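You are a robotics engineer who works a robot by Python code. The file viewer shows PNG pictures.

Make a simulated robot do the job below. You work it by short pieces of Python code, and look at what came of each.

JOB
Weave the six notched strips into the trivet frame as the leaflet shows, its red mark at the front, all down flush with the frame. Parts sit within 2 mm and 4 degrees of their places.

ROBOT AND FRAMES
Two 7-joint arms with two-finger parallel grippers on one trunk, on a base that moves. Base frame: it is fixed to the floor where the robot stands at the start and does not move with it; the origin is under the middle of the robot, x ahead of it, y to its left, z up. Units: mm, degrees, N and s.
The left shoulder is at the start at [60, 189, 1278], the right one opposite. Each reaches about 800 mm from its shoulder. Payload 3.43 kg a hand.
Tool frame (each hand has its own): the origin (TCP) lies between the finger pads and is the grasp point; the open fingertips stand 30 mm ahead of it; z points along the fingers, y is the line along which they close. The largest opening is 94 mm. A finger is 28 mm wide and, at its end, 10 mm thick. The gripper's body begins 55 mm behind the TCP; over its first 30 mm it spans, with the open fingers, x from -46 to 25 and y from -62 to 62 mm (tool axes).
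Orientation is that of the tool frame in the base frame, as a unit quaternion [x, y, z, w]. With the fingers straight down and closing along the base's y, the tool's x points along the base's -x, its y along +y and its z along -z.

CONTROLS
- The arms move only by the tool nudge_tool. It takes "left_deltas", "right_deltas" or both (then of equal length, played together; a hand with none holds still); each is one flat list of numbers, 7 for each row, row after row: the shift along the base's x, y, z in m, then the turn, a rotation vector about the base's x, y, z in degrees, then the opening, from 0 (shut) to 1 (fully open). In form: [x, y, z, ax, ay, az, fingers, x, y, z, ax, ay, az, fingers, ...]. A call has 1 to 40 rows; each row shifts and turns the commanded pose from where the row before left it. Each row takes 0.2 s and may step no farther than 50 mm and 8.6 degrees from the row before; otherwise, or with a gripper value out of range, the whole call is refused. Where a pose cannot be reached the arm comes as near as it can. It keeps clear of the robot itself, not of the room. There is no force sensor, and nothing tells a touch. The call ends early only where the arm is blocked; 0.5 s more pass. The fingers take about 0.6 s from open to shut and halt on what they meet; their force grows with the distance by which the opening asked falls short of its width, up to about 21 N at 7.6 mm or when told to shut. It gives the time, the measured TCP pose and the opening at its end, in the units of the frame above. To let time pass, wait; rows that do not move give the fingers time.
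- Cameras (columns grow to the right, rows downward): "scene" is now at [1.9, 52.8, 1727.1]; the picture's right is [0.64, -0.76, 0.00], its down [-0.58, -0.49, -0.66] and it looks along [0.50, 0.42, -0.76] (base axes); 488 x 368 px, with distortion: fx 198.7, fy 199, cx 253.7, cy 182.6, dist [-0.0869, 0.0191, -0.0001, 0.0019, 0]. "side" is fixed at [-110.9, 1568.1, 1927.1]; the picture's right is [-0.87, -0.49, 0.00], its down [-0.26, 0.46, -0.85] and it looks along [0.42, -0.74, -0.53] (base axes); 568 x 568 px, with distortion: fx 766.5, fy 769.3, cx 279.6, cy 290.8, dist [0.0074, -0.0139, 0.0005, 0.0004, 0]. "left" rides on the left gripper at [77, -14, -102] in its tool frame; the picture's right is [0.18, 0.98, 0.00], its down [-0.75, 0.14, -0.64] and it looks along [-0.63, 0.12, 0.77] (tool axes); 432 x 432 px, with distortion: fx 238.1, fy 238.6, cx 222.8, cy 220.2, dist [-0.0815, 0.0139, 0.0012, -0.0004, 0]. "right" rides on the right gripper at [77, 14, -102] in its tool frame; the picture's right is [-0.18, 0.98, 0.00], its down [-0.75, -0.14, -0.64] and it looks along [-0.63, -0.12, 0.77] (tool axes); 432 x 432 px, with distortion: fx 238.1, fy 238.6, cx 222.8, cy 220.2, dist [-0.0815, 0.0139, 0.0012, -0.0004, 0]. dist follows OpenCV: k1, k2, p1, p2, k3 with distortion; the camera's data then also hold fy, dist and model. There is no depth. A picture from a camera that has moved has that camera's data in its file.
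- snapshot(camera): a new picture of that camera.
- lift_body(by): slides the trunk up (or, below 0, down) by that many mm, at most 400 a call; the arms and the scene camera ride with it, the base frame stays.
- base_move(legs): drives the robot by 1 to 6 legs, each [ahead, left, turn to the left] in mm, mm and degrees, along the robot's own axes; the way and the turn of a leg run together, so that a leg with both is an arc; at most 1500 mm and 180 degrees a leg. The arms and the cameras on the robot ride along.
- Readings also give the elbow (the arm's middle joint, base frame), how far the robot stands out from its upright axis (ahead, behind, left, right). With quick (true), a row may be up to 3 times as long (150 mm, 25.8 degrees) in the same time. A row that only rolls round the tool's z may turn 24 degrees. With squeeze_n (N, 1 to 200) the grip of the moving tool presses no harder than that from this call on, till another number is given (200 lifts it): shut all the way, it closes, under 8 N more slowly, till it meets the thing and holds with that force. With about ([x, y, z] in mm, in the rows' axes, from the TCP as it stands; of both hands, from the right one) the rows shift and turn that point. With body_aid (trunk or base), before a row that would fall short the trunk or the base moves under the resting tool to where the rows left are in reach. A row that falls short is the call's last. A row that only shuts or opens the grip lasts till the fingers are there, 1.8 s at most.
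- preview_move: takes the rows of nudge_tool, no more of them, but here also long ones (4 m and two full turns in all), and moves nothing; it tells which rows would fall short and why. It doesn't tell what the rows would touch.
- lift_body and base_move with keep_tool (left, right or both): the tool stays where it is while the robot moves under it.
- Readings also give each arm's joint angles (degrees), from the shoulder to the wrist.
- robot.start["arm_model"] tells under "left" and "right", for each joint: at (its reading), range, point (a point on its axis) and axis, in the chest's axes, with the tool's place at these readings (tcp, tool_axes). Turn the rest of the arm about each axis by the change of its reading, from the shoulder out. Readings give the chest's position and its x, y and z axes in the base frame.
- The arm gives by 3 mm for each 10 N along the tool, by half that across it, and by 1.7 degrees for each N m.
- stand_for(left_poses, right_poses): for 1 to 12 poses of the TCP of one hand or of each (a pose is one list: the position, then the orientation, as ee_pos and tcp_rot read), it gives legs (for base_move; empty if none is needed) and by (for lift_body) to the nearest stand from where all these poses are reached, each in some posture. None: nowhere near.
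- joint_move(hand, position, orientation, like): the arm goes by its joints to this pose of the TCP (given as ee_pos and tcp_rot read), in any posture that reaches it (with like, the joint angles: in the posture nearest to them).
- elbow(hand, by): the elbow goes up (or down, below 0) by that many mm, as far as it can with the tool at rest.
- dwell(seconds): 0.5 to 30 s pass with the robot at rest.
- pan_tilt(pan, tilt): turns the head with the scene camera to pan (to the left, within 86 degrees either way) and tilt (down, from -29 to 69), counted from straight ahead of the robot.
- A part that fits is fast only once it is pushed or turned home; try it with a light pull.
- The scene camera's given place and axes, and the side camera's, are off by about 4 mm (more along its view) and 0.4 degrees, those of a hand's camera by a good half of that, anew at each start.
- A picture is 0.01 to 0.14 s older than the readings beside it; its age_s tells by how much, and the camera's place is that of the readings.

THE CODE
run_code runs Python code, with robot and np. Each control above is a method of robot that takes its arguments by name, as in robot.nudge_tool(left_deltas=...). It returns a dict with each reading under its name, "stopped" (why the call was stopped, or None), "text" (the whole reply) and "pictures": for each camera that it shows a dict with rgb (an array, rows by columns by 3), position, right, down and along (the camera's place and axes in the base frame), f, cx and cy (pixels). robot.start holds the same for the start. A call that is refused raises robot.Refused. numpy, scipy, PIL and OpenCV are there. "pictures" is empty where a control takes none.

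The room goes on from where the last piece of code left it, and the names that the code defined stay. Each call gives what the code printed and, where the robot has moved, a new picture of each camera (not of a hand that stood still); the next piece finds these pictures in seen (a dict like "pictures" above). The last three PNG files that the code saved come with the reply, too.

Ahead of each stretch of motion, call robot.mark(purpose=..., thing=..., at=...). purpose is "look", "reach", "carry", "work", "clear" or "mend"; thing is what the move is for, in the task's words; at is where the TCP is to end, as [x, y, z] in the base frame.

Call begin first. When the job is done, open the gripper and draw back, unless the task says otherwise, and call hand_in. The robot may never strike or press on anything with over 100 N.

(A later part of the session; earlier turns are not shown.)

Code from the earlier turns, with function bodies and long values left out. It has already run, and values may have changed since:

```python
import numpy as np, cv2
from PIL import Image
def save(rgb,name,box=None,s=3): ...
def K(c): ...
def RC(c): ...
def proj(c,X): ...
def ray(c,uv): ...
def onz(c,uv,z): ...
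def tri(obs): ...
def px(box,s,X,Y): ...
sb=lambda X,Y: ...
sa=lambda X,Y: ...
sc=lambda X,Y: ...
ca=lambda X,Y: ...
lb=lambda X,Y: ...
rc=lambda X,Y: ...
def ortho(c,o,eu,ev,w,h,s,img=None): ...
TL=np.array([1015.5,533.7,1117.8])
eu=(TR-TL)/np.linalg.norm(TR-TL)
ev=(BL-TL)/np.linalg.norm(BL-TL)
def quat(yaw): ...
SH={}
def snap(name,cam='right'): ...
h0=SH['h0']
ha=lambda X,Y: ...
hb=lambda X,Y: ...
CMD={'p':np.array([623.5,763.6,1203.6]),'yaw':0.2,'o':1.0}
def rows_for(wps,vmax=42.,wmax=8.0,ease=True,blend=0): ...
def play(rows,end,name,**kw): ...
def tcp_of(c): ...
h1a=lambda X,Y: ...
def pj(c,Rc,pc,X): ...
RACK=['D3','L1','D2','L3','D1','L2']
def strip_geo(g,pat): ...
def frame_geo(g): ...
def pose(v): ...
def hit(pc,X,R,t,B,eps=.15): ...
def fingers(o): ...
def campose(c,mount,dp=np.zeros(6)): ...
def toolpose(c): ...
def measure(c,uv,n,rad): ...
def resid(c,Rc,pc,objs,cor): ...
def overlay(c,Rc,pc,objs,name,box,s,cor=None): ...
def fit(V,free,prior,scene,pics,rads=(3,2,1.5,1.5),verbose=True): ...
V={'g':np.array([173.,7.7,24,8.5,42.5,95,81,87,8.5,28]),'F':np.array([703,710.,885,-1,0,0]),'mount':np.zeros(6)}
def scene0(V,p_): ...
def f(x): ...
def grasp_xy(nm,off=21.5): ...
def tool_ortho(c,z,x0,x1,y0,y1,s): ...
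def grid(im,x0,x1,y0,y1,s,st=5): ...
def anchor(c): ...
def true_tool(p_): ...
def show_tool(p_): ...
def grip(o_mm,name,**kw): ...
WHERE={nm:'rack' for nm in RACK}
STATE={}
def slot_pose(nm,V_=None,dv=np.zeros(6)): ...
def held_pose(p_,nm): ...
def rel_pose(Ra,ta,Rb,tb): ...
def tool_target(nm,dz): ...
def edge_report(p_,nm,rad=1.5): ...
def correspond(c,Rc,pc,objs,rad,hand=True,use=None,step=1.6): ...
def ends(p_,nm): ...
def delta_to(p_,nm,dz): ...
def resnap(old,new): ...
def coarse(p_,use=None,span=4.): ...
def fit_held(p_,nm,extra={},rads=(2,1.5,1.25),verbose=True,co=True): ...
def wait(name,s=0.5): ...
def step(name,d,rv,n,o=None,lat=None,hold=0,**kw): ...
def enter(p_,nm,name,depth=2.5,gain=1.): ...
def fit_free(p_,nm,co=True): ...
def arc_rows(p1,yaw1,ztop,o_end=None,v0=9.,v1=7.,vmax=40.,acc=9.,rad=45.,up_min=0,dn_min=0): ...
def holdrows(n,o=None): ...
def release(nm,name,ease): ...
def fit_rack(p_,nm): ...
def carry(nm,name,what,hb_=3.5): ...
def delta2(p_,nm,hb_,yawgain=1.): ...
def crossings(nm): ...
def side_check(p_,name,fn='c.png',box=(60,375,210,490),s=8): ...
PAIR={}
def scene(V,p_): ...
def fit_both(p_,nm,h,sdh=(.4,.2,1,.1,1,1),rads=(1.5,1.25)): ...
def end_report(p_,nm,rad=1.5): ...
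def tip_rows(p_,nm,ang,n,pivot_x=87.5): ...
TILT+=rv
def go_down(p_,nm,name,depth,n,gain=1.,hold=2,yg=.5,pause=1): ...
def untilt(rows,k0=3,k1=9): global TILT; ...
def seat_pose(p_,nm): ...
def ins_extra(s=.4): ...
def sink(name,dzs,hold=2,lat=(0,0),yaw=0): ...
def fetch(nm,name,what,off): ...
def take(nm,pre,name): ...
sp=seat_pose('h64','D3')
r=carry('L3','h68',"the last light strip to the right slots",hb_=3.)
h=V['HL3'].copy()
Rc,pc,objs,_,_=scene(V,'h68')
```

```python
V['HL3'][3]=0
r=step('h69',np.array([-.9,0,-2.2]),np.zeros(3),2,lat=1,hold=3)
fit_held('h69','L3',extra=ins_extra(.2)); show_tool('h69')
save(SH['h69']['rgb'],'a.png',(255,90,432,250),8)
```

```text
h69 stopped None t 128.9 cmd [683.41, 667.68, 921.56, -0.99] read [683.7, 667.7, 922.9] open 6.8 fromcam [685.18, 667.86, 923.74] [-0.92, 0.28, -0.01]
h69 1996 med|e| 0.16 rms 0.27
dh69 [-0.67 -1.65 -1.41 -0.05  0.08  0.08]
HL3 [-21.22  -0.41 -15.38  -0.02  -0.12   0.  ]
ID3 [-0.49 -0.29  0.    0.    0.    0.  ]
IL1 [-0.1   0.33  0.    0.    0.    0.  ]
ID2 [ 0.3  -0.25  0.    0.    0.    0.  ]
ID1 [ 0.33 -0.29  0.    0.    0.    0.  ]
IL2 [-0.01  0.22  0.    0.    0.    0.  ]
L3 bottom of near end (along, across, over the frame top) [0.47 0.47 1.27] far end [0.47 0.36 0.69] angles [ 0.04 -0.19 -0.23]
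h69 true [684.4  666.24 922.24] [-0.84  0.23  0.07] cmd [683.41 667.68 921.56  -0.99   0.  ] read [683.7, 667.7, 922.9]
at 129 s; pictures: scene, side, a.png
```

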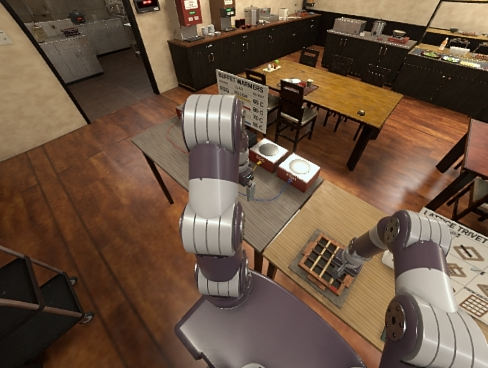

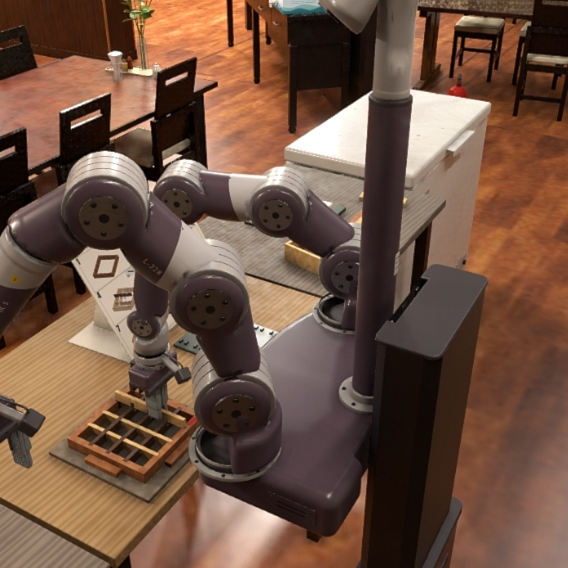

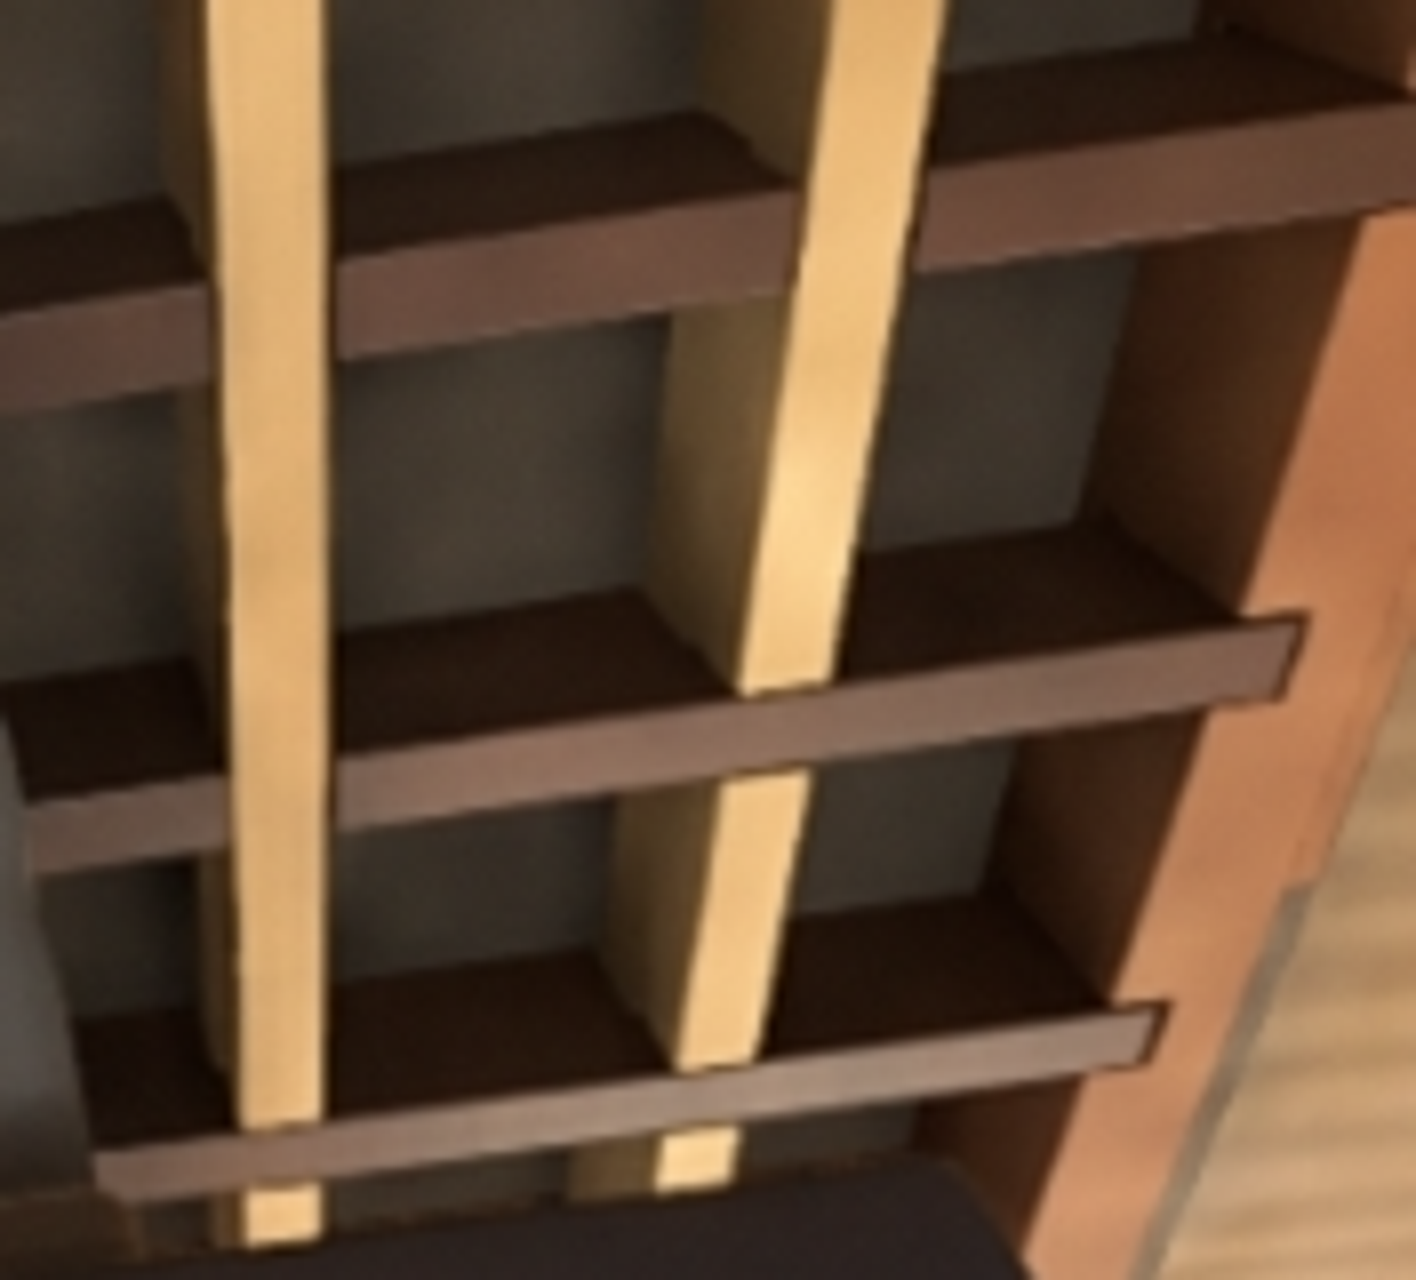

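```python
r=step('h70',np.array([.3,.42,-.45]),np.zeros(3),1,hold=3)
fit_held('h70','L3',extra=ins_extra(.2)); show_tool('h70')
```

```text
h70 stopped None t 129.8 cmd [683.71, 668.1, 921.11, -0.99] read [683.1, 668.5, 921.9] open 6.8 fromcam [684.22, 666.83, 921.93] [-0.87, 0.28, 0.15]
h70 1991 med|e| 0.16 rms 0.26
dh70 [ 0.32 -0.29 -0.56 -0.01 -0.04  0.06]
HL3 [-21.2   -0.39 -15.38  -0.02  -0.12   0.  ]
ID3 [-0.51 -0.22  0.    0.    0.    0.  ]
IL1 [-0.1   0.36  0.    0.    0.    0.  ]
ID2 [ 0.34 -0.23  0.    0.    0.    0.  ]
ID1 [ 0.25 -0.28  0.    0.    0.    0.  ]
IL2 [0.02 0.36 0.   0.   0.   0.  ]
L3 bottom of near end (along, across, over the frame top) [0.29 0.09 0.5 ] far end [ 0.29 -0.08 -0.19] angles [ 0.06 -0.22 -0.28]
h70 true [684.63 666.61 921.43] [-0.81  0.28  0.1 ] cmd [683.71 668.1  921.11  -0.99   0.  ] read [683.1, 668.5, 921.9]
at 130 s; pictures: scene, side
```

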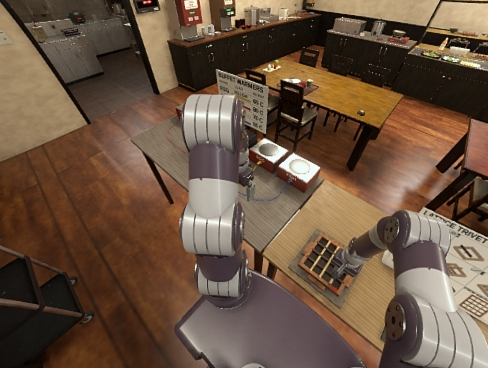

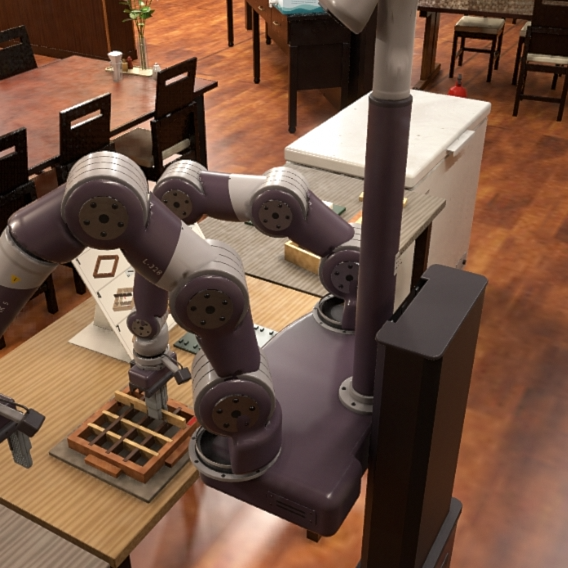

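```python
r=sink('h71',[.7,1.,1.6])
h=V['HL3'].copy(); h[3]=0
fit_both('h71','L3',h,sdh=(.3,.2,.4,.1,.5,1),rads=(2,1.5,1.25)); crossings('L3')
```

```text
h71 stopped None t 130.9 cmd [683.71, 668.1, 917.81, -0.99] read [683.2, 667.7, 919.8] open 6.8 fromcam [684.19, 668.7, 919.04] [-0.95, 0.33, -0.24]
h71 1967 med|e| 0.15 rms 0.26
s71 645 med|e| 0.09 rms 0.17
held [-21.06  -0.37 -15.09  -0.09   0.44   0.  ] {'D3': array([-0.48, -0.25]), 'L1': array([-0.12,  0.37]), 'D2': array([ 0.55, -0.25]), 'D1': array([ 0.26, -0.27]), 'L2': array([0.01, 0.33])}
h71 true [685.09 666.67 918.89] [-0.89  0.25 -0.24] cmd [683.71 668.1  917.81  -0.99   0.  ] read [683.2, 667.7, 919.8]
L3 bottom of near end (along, across, over the frame top) [-0.46 -0.13 -2.99] far end [-0.44  0.16 -0.95] angles [-0.1   0.67 -0.25]
crossings {'D3': array([-0.25,  0.48]), 'D2': array([-0.25, -0.55]), 'D1': array([-0.27, -0.26])}
at 131 s; pictures: scene, side
```

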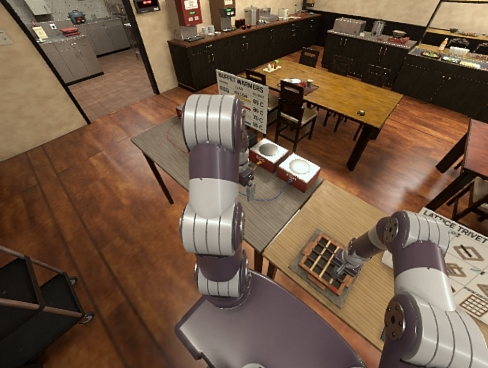

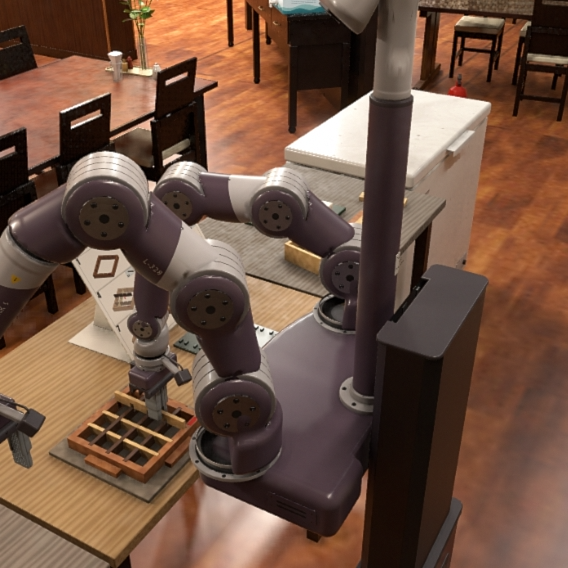

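```python
robot.mark(purpose="mend",thing="ease the last strip's far end into its slot",at=[684.4,666.6,918.4])
r=step('h72',np.array([-.7,0,0]),np.zeros(3),1,hold=3)
h=V['HL3'].copy(); h[3]=0
fit_both('h72','L3',h,sdh=(.3,.2,.4,.1,.6,1),rads=(2,1.5,1.25))
save(SH['s72']['rgb'],'b.png',(105,378,145,413),25)
```

```text
h72 stopped None t 131.8 cmd [683.01, 668.1, 917.81, -0.99] read [683.8, 666.2, 918.3] open 6.8 fromcam [685.26, 667.42, 917.98] [-0.87, 0.38, 0.01]
h72 1994 med|e| 0.15 rms 0.26
s72 640 med|e| 0.09 rms 0.17
held [-21.03  -0.39 -15.02  -0.04   0.57   0.  ] {'D3': array([-0.48, -0.22]), 'L1': array([-0.12,  0.38]), 'D2': array([ 0.66, -0.23]), 'D1': array([ 0.28, -0.27]), 'L2': array([0.02, 0.3 ])}
h72 true [684.89 666.32 917.98] [-0.85  0.31  0.1 ] cmd [683.01 668.1  917.81  -0.99   0.  ] read [683.8, 666.2, 918.3]
L3 bottom of near end (along, across, over the frame top) [-0.07  0.29 -3.64] far end [-0.07  0.31 -2.21] angles [-0.01  0.47 -0.31]
at 132 s; pictures: scene, side, b.png
```

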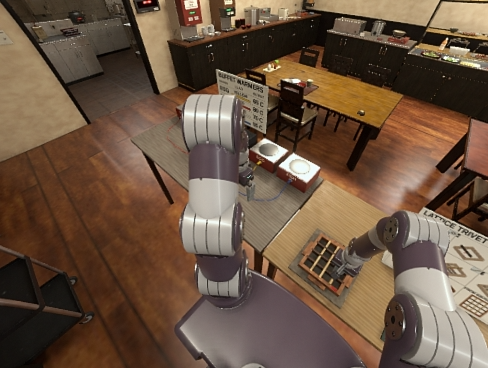

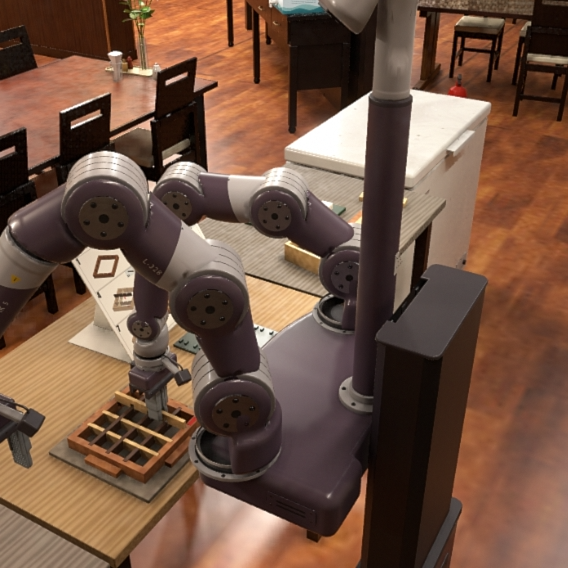

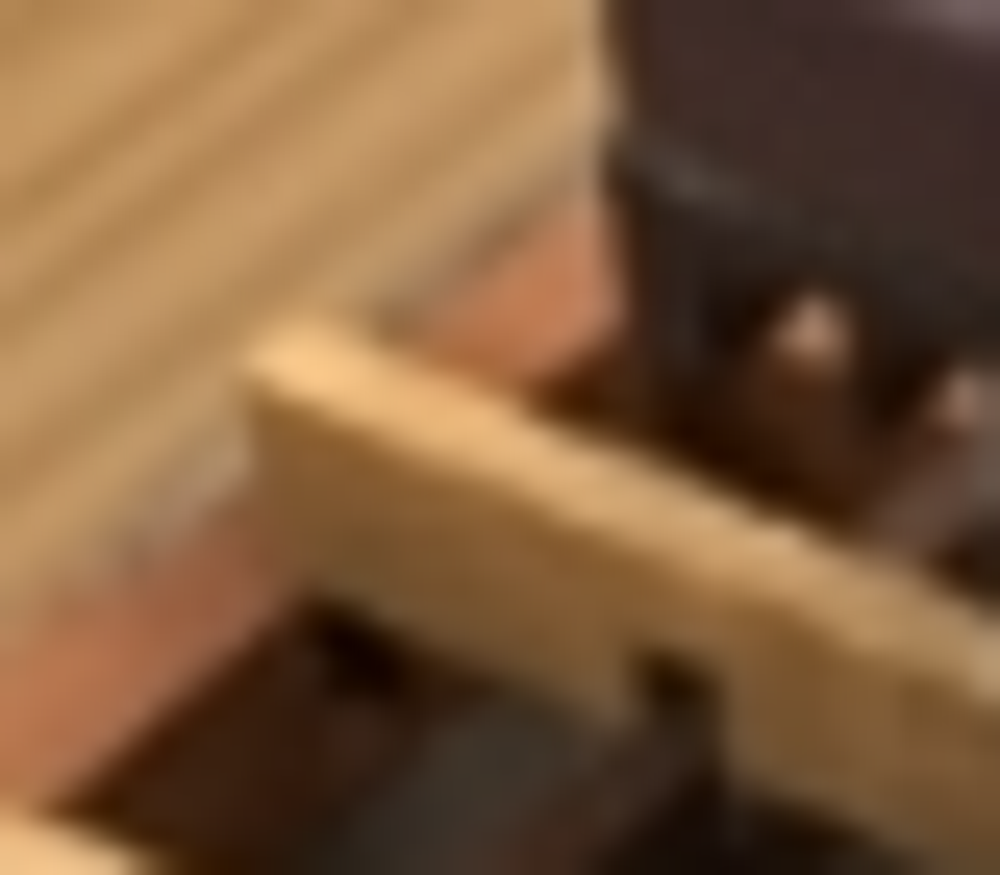

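```python
robot.mark(purpose="carry",thing="the last light strip down into the right slots",at=[684.8,666.4,899.5])
rows=[.1e-3,-.1e-3,-1.6e-3,0,0,0,0, .2e-3,-.1e-3,-2.6e-3,0,0,0,0, .1e-3,0,-2.1e-3,0,0,0,0]+holdrows(2)
r=play([float(x) for x in rows],np.r_[CMD['p']+[.4,-.2,-6.3],CMD['yaw'],0],'h73')
V['ID2'][0]=.1;V['ID1'][0]=.15
h=V['HL3'].copy(); h[3]=0
fit_both('h73','L3',h,sdh=(.3,.2,.3,.1,.4,1),rads=(2,1.5,1.25))
```

```text
h73 stopped None t 132.9 cmd [683.41, 667.9, 911.51, -0.99] read [684.1, 667.5, 912.3] open 6.8 fromcam [684.41, 667.17, 911.85] [-0.9, 0.21, 0.15]
h73 1918 med|e| 0.15 rms 0.27
s73 650 med|e| 0.09 rms 0.17
held [-20.96  -0.38 -14.9   -0.05   0.72   0.  ] {'D3': array([-0.44, -0.35]), 'L1': array([-0.14,  0.34]), 'D2': array([ 0.32, -0.26]), 'D1': array([ 0.3, -0.3]), 'L2': array([0.03, 0.25])}
h73 true [684.71 667.01 911.65] [-0.87  0.2   0.07] cmd [683.41 667.9  911.51  -0.99   0.  ] read [684.1, 667.5, 912.3]
L3 bottom of near end (along, across, over the frame top) [  0.11  -0.36 -10.12] far end [ 0.12 -0.25 -8.13] angles [-0.04  0.65 -0.2 ]
at 133 s; pictures: scene, right, side
```

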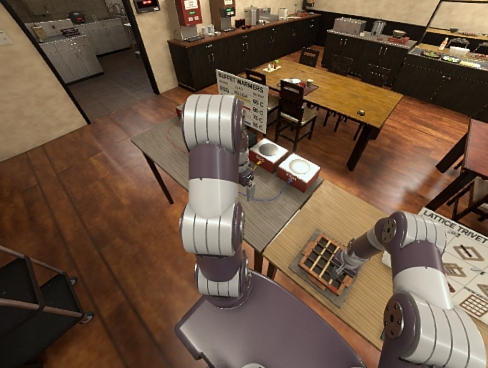

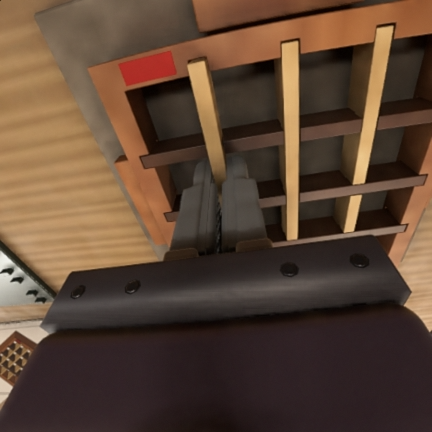

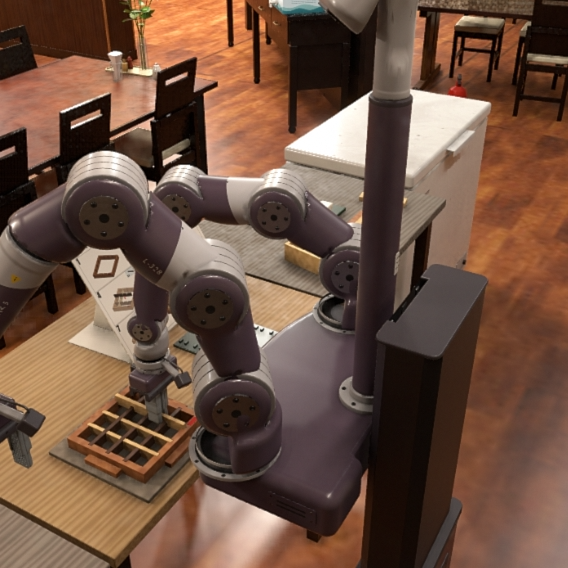

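```python
r=step('h74',np.array([.1,-.5,-.8]),np.array([0,0,-.05]),1,hold=3)
h=V['HL3'].copy(); h[3]=0
fit_both('h74','L3',h,sdh=(.3,.2,.2,.1,.3,1),rads=(2,1.5,1.25))
```

```text
h74 stopped None t 133.8 cmd [683.51, 667.4, 910.71, -1.04] read [683.6, 668.5, 912.4] open 6.8 fromcam [683.52, 667.85, 911.4] [-0.85, 0.28, 0.09]
h74 1913 med|e| 0.15 rms 0.26
s74 649 med|e| 0.09 rms 0.17
held [-20.97  -0.39 -14.92  -0.04   0.67   0.  ] {'D3': array([-0.49, -0.32]), 'L1': array([-0.1 ,  0.39]), 'D2': array([ 0.45, -0.24]), 'D1': array([ 0.23, -0.28]), 'L2': array([-0.01,  0.32])}
h74 true [684.11 666.58 910.71] [-0.83  0.27  0.09] cmd [683.51 667.4  910.71  -1.04   0.  ] read [683.6, 668.5, 912.4]
L3 bottom of near end (along, across, over the frame top) [  0.72   0.09 -10.98] far end [ 0.73  0.03 -9.21] angles [ 0.02  0.58 -0.27]
at 134 s; pictures: scene, side
```

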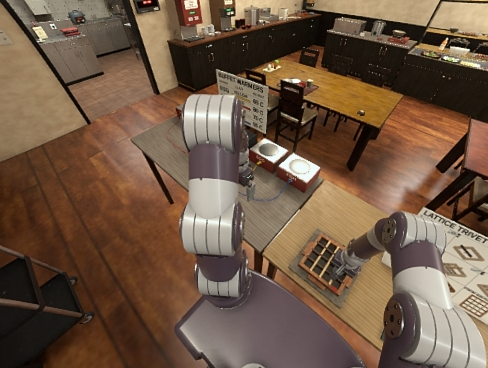

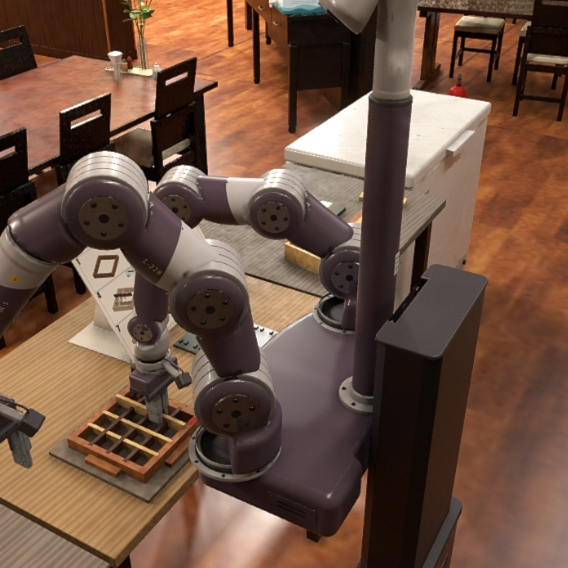

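```python
r=step('h75',np.array([.7,-.05,0]),np.zeros(3),1,hold=3)
h=V['HL3'].copy(); h[3]=0
fit_both('h75','L3',h,sdh=(.3,.2,.2,.1,.3,1),rads=(2,1.5,1.25))
```

```text
h75 stopped None t 134.7 cmd [684.21, 667.35, 910.71, -1.04] read [683.2, 666.8, 910.8] open 6.8 fromcam [683.68, 668.61, 911.7] [-0.82, 0.34, 0.01]
h75 1898 med|e| 0.15 rms 0.25
s75 650 med|e| 0.10 rms 0.18
held [-20.97  -0.4  -14.93  -0.04   0.6    0.  ] {'D3': array([-0.5, -0.4]), 'L1': array([-0.13,  0.4 ]), 'D2': array([ 0.36, -0.27]), 'D1': array([ 0.2, -0.3]), 'L2': array([-0.02,  0.34])}
h75 true [684.83 666.37 910.96] [-0.88  0.27  0.05] cmd [684.21 667.35 910.71  -1.04   0.  ] read [683.2, 666.8, 910.8]
L3 bottom of near end (along, across, over the frame top) [  0.02   0.22 -10.67] far end [ 0.02  0.32 -9.03] angles [-0.03  0.54 -0.27]
at 135 s; pictures: scene, side
```

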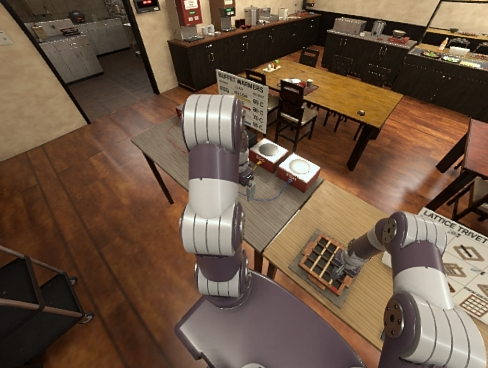

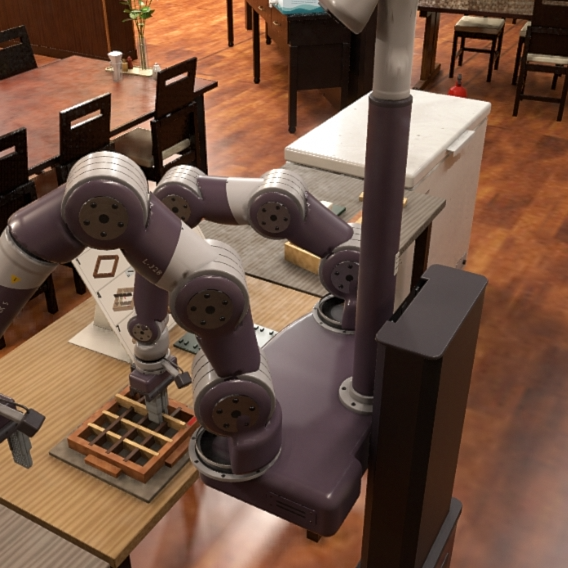

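```python
rows=[0,.1e-3,-.7e-3,0,0,0,0, 0,0,-.9e-3,0,0,0,0, 0,0,-1.1e-3,0,0,0,0, 0,0,-1.2e-3,0,0,0,0]+holdrows(2)
r=play([float(x) for x in rows],np.r_[CMD['p']+[0,.1,-3.9],CMD['yaw'],0],'h76')
h=V['HL3'].copy(); h[3]=0
fit_both('h76','L3',h,sdh=(.3,.2,.4,.1,.5,1),rads=(2,1.5,1.25))
```

```text
h76 stopped None t 136.0 cmd [684.21, 667.45, 906.81, -1.04] read [682.9, 667.1, 908.6] open 6.8 fromcam [684.8, 667.44, 908.67] [-0.87, 0.29, 0.05]
h76 1848 med|e| 0.15 rms 0.25
s76 646 med|e| 0.10 rms 0.18
held [-20.96  -0.39 -15.01  -0.03   0.6    0.  ] {'D3': array([-0.5, -0.3]), 'L1': array([-0.16,  0.43]), 'D2': array([ 0.38, -0.29]), 'D1': array([ 0.18, -0.29]), 'L2': array([0.  , 0.34])}
h76 true [685.   666.4  907.59] [-0.89  0.25  0.09] cmd [684.21 667.45 906.81  -1.04   0.  ] read [682.9, 667.1, 908.6]
L3 bottom of near end (along, across, over the frame top) [ -0.13   0.21 -14.08] far end [ -0.12   0.31 -12.52] angles [-0.03  0.51 -0.25]
at 136 s; pictures: scene, right, side
```

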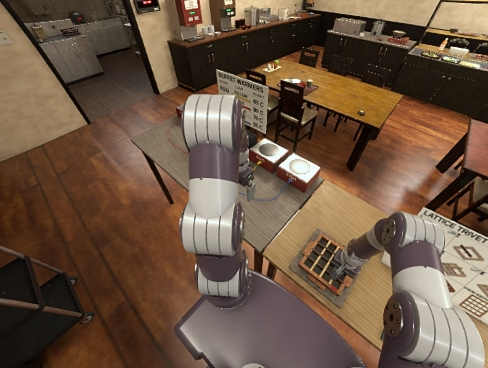

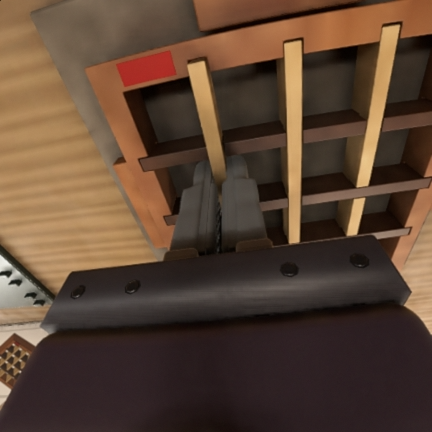

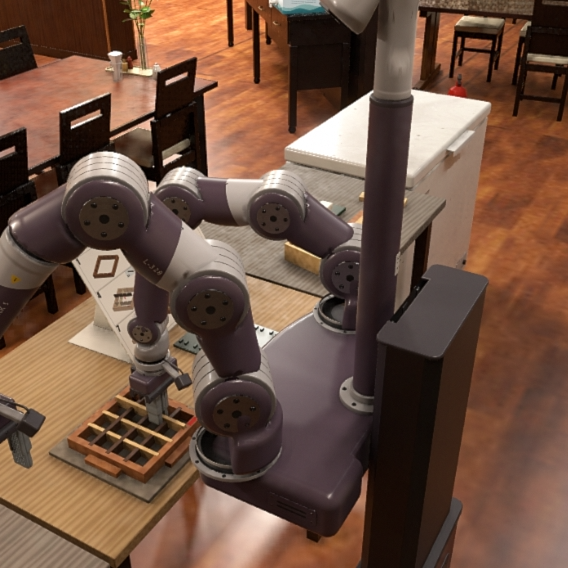

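```python
robot.mark(purpose="work",thing="press the last light strip home",at=[685,666.4,899.6])
r=step('h77',np.array([.1,0,-7.9-2.2]),np.array([0,.45,0]),4,hold=2); TILT+=np.array([0,.45,0])
h=V['HL3'].copy(); h[3]=0
fit_both('h77','L3',h,sdh=(.3,.2,.4,.1,.5,1),rads=(2,1.5,1.25))
save(SH['h77']['rgb'],'a.png',(70,10,432,260),4); save(SH['s77']['rgb'],'b.png',(60,375,210,490),8)
```

```text
h77 stopped None t 137.3 cmd [684.31, 667.45, 896.71, -1.04] read [685.8, 668.4, 900.4] open 6.8 fromcam [685.33, 667.87, 900.14] [-0.82, 0.27, 0.6]
h77 1840 med|e| 0.15 rms 0.26
s77 634 med|e| 0.10 rms 0.18
held [-20.99  -0.36 -15.15  -0.01   0.5    0.  ] {'D3': array([-0.44, -0.24]), 'L1': array([-0.13,  0.36]), 'D2': array([ 0.45, -0.26]), 'D1': array([ 0.17, -0.3 ]), 'L2': array([0.02, 0.28])}
h77 true [685.26 667.08 899.77] [-0.94  0.14  0.58] cmd [684.31 667.45 896.71  -1.04   0.  ] read [685.8, 668.4, 900.4]
L3 bottom of near end (along, across, over the frame top) [ -0.05  -0.38 -21.31] far end [ -0.05  -0.21 -21.57] angles [-0.06 -0.09 -0.13]
at 137 s; pictures: scene, right, side, a.png, b.png
```

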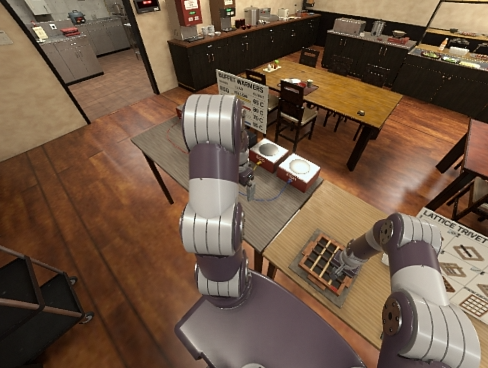

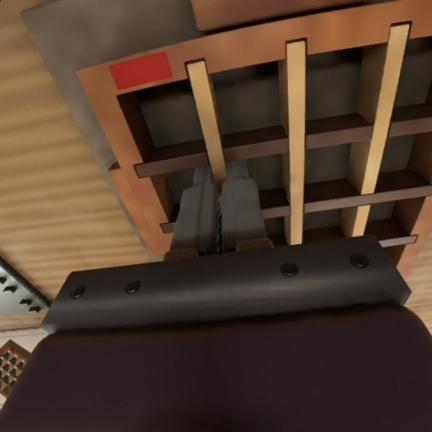

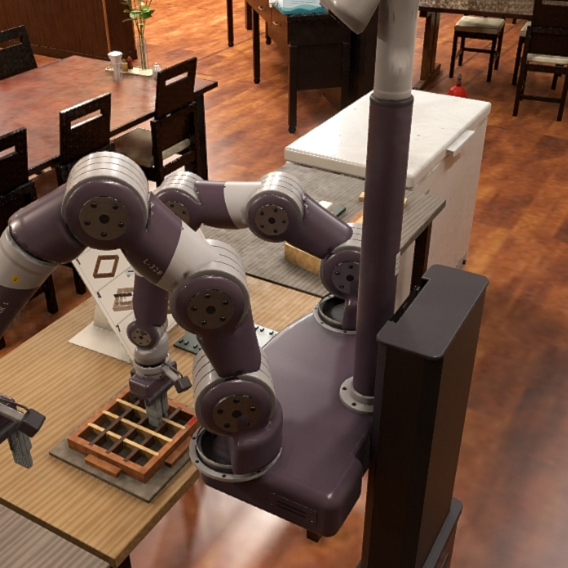

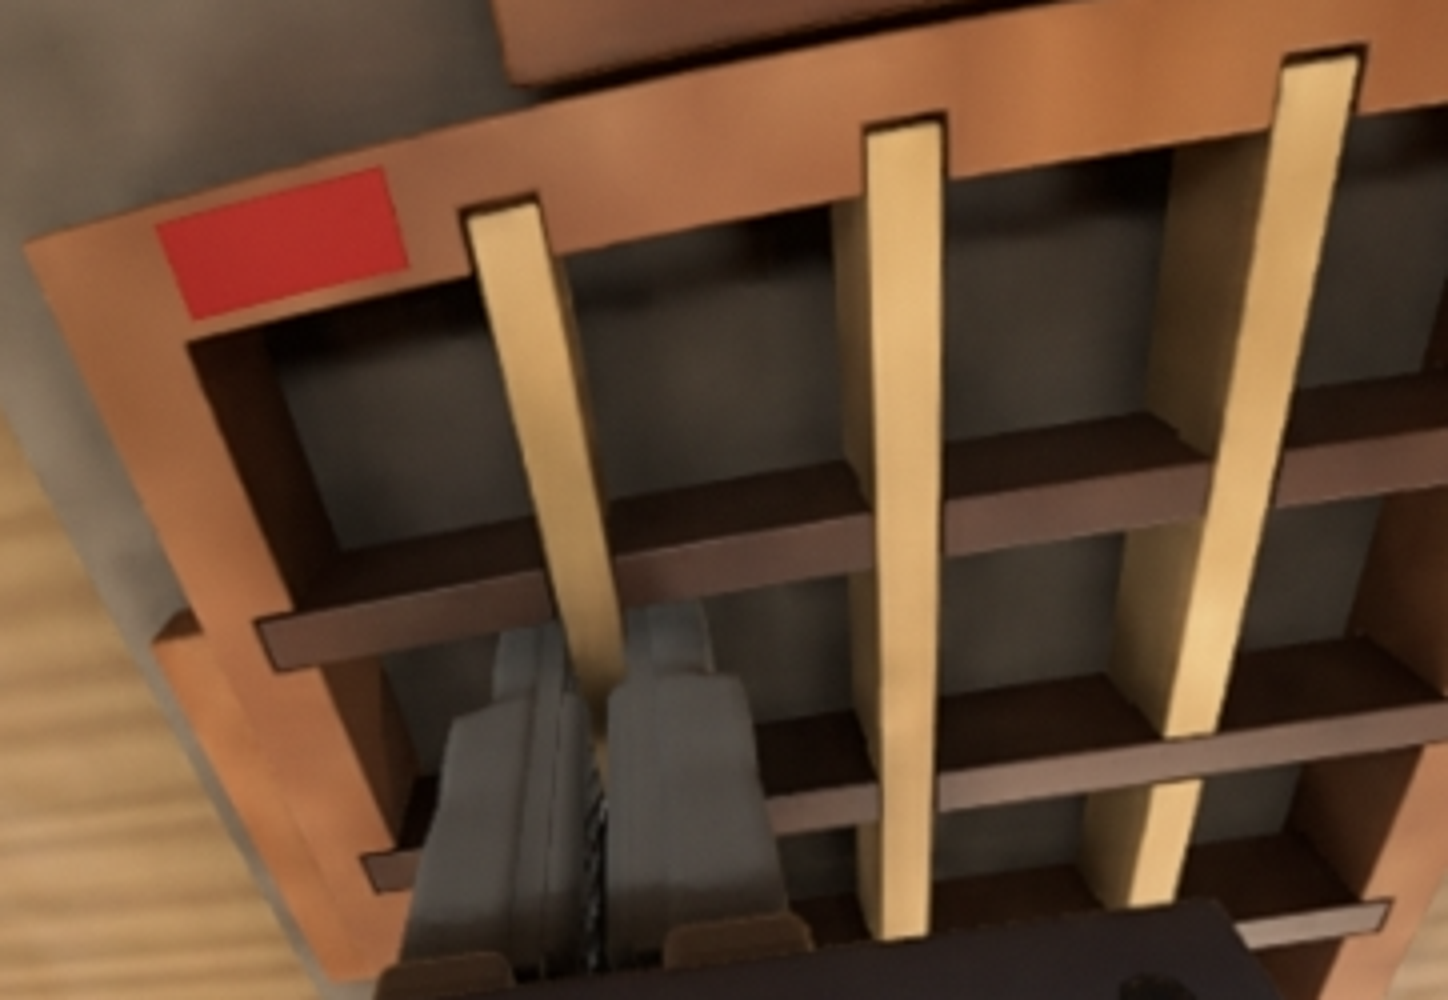

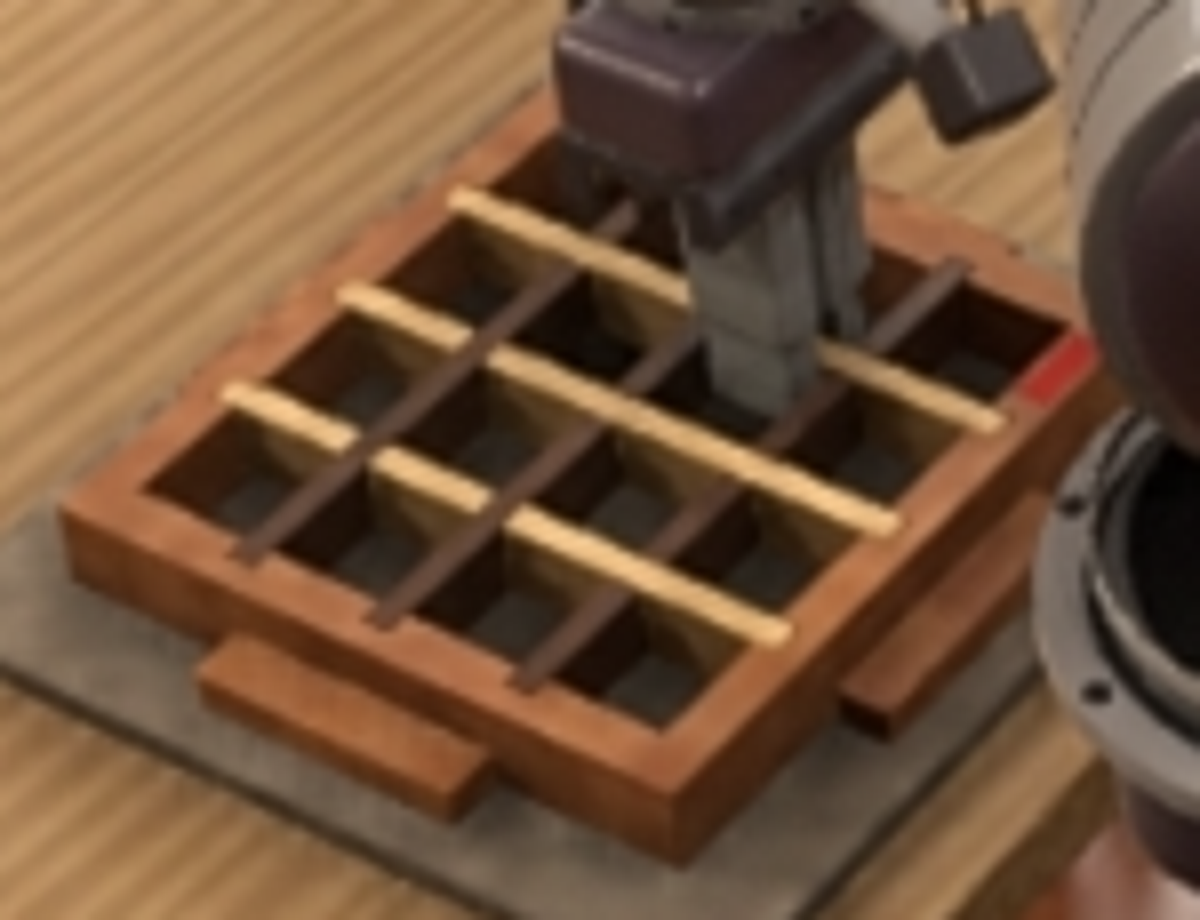

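```python
sp=seat_pose('h77','L3')
r=release('L3','h78',2.2); V['IL3']=sp
assert r['right_opening']>20
robot.mark(purpose="clear",thing="draw back from the trivet",at=[675,695,1070])
p0=CMD['p'].copy()
rows=[0,0,8e-3,0,0,0,24/94., 0,0,14e-3,0,0,0,24/94., 0,0,20e-3,0,0,0,24/94.]
CMD['p']=p0+[0,0,42]
r2,end=rows_for([([675,695,1070],CMD['yaw'],94)],vmax=32)
r=play([float(x) for x in rows]+r2,end,'h79')
STATE['h79']=dict(WHERE); coarse('h79'); snap('s79','side'); PAIR['s79']='h79'
fr={'dh79':range(6),'ds0':[0,1,2],**{'I'+k:[0,1,2,3,4] for k in RACK}}
pr={'dh79':(0,np.array([1.5,1.5,1.5,.15,.15,.15])),'ds0':(V['ds0'].copy(),np.ones(6)),**{'I'+k:(np.zeros(6),np.array([2,2,4,2,2,1.])) for k in RACK}}
sd=fit(V,fr,pr,scene,['h79','s79'],rads=(1.5,1.25))
for k in('D1','L1','D2','L2','D3','L3'): print(k,'along, across, up, yaw, pitch',V['I'+k][:5],'+-',sd['I'+k])
show_tool('h79'); print(r['right_opening'],r['left_opening'])
Rc,pc=campose(SH['h79'],V['mount'],V['dh79']); cc=dict(SH['h79'],position=pc,right=Rc[0],down=Rc[1],along=Rc[2])
Image.fromarray(ortho(cc,[830,835,V['F'][2]],[0,-1,0],[-1,0,0],250,250,4.5)).save('a.png')
save(SH['s79']['rgb'],'b.png',(45,170,320,510),4)
Image.fromarray(ortho(h0,TL,eu,ev,420,300,6)[1250:,1750:]).save('c.png')
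```

```text
h78 stopped None t 138.2 cmd [684.31, 667.45, 898.91, -1.04] read [683.5, 667.0, 900.5] open 24.0 fromcam [685.4, 667.57, 899.6] [-0.85, 0.17, 0.72]
h79 stopped None t 140.8 cmd [675.0, 695.0, 1070.0, -1.04] read [675.4, 695.1, 1069.6] open 94.1 fromcam [674.29, 696.41, 1068.84] [-0.88, 0.27, 0.44]
h79 1829 med|e| 0.15 rms 0.25
s79 772 med|e| 0.09 rms 0.18
D1 along, across, up, yaw, pitch [ 0.27 -0.27  0.23 -0.02 -0.06] +- [0.23 0.12 0.43 0.13 0.49]
L1 along, across, up, yaw, pitch [-0.35  0.3   0.3   0.02 -0.16] +- [0.22 0.08 0.22 0.07 0.19]
D2 along, across, up, yaw, pitch [ 0.11 -0.09  0.41 -0.09  0.2 ] +- [0.35 0.19 0.44 0.19 0.42]
L2 along, across, up, yaw, pitch [-0.24  0.21  0.25  0.02 -0.17] +- [0.24 0.09 0.26 0.08 0.23]
D3 along, across, up, yaw, pitch [ 0.5  -0.08  0.35 -0.2   0.32] +- [0.49 0.36 0.62 0.32 0.53]
L3 along, across, up, yaw, pitch [-0.26 -0.26  0.17  0.02 -0.08] +- [0.28 0.11 0.36 0.09 0.35]
h79 true [ 675.52  695.34 1069.31] [-1.02  0.21  0.35] cmd [ 675.    695.   1070.     -1.04    1.  ] read [675.4, 695.1, 1069.6]
94.1 94.0
at 141 s; pictures: scene, right, side, a.png, b.png, c.png
```

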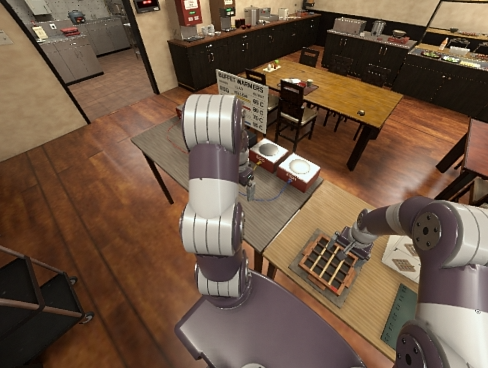

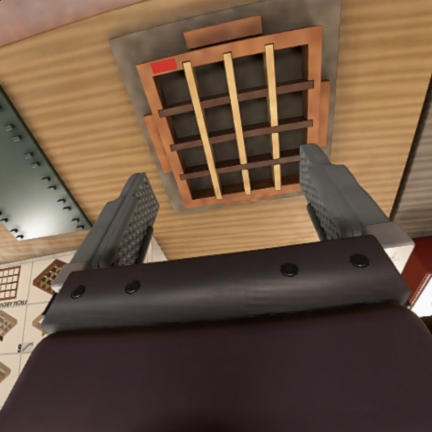

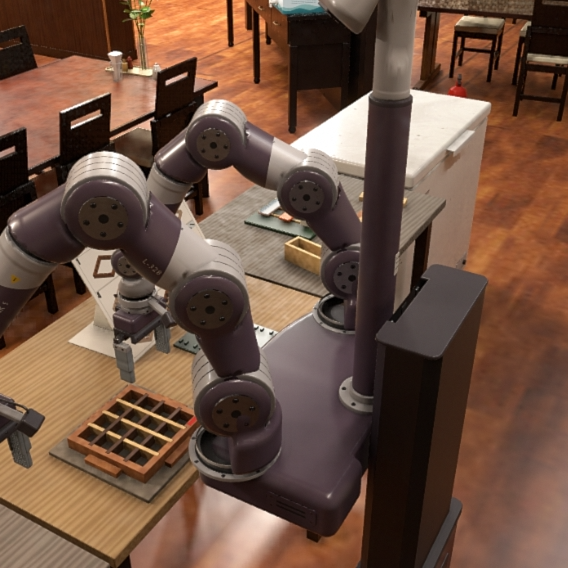

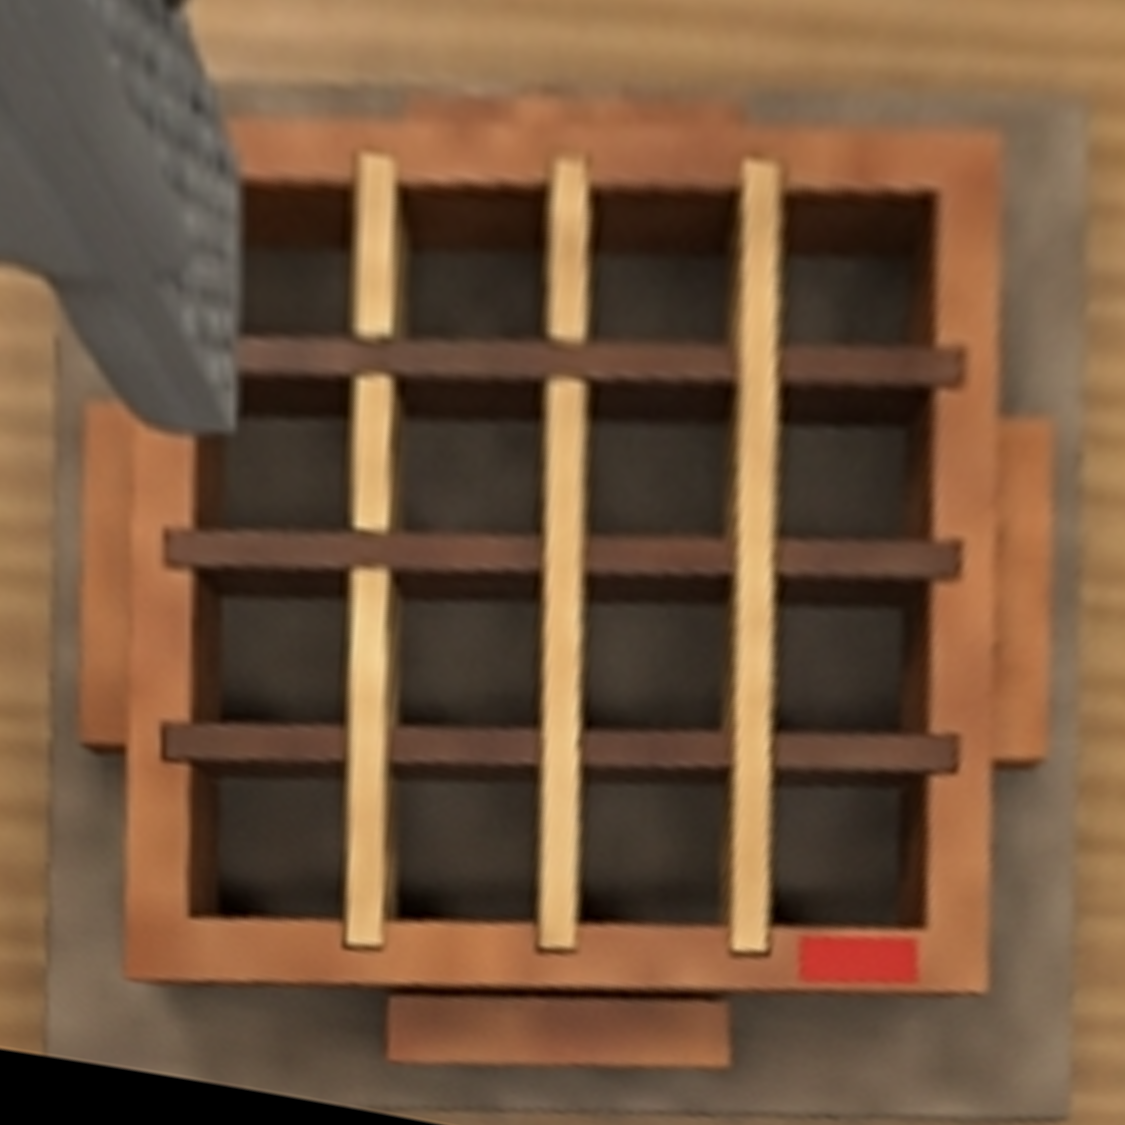

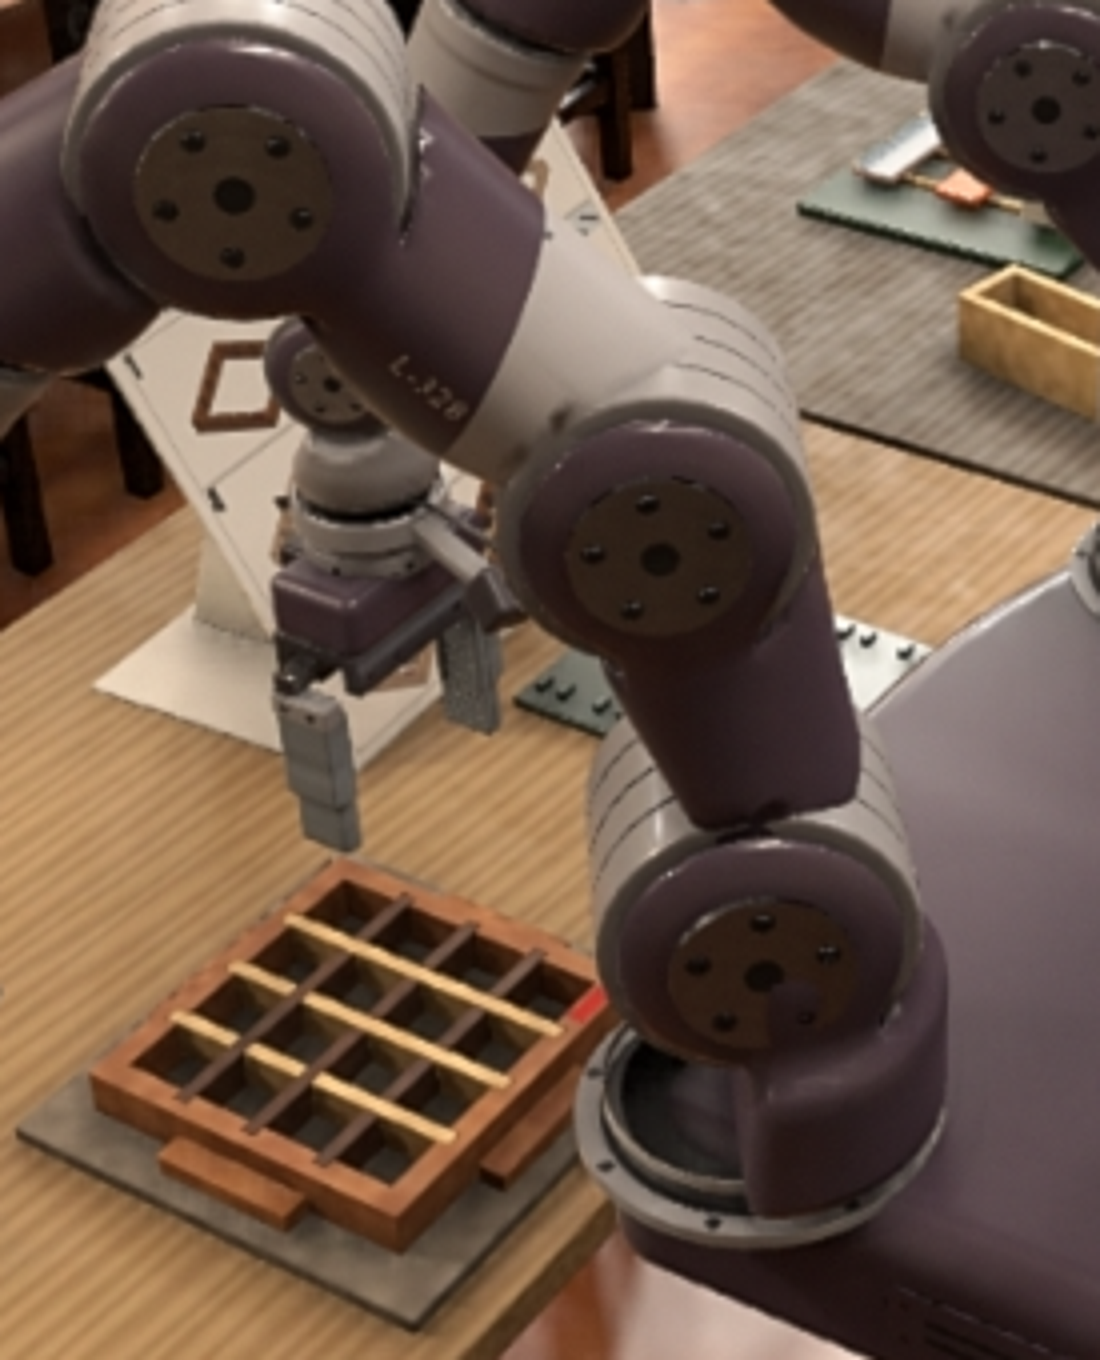

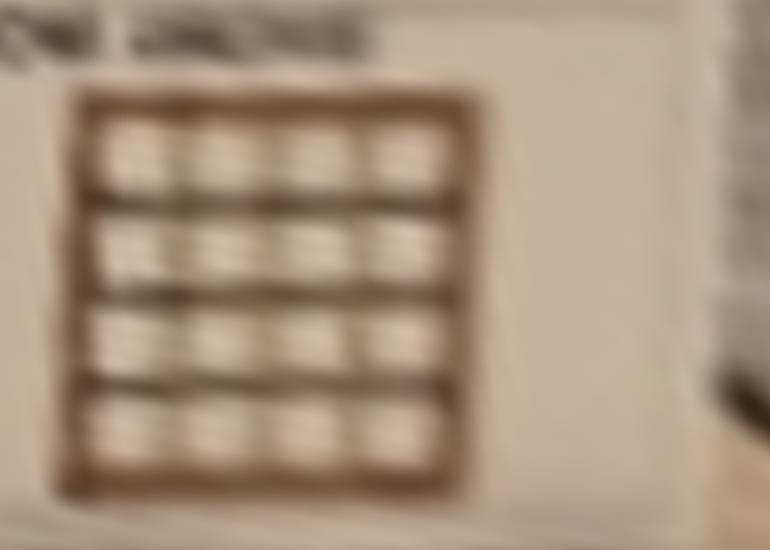

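Request:
hand_in()

```text
Handed in.
```

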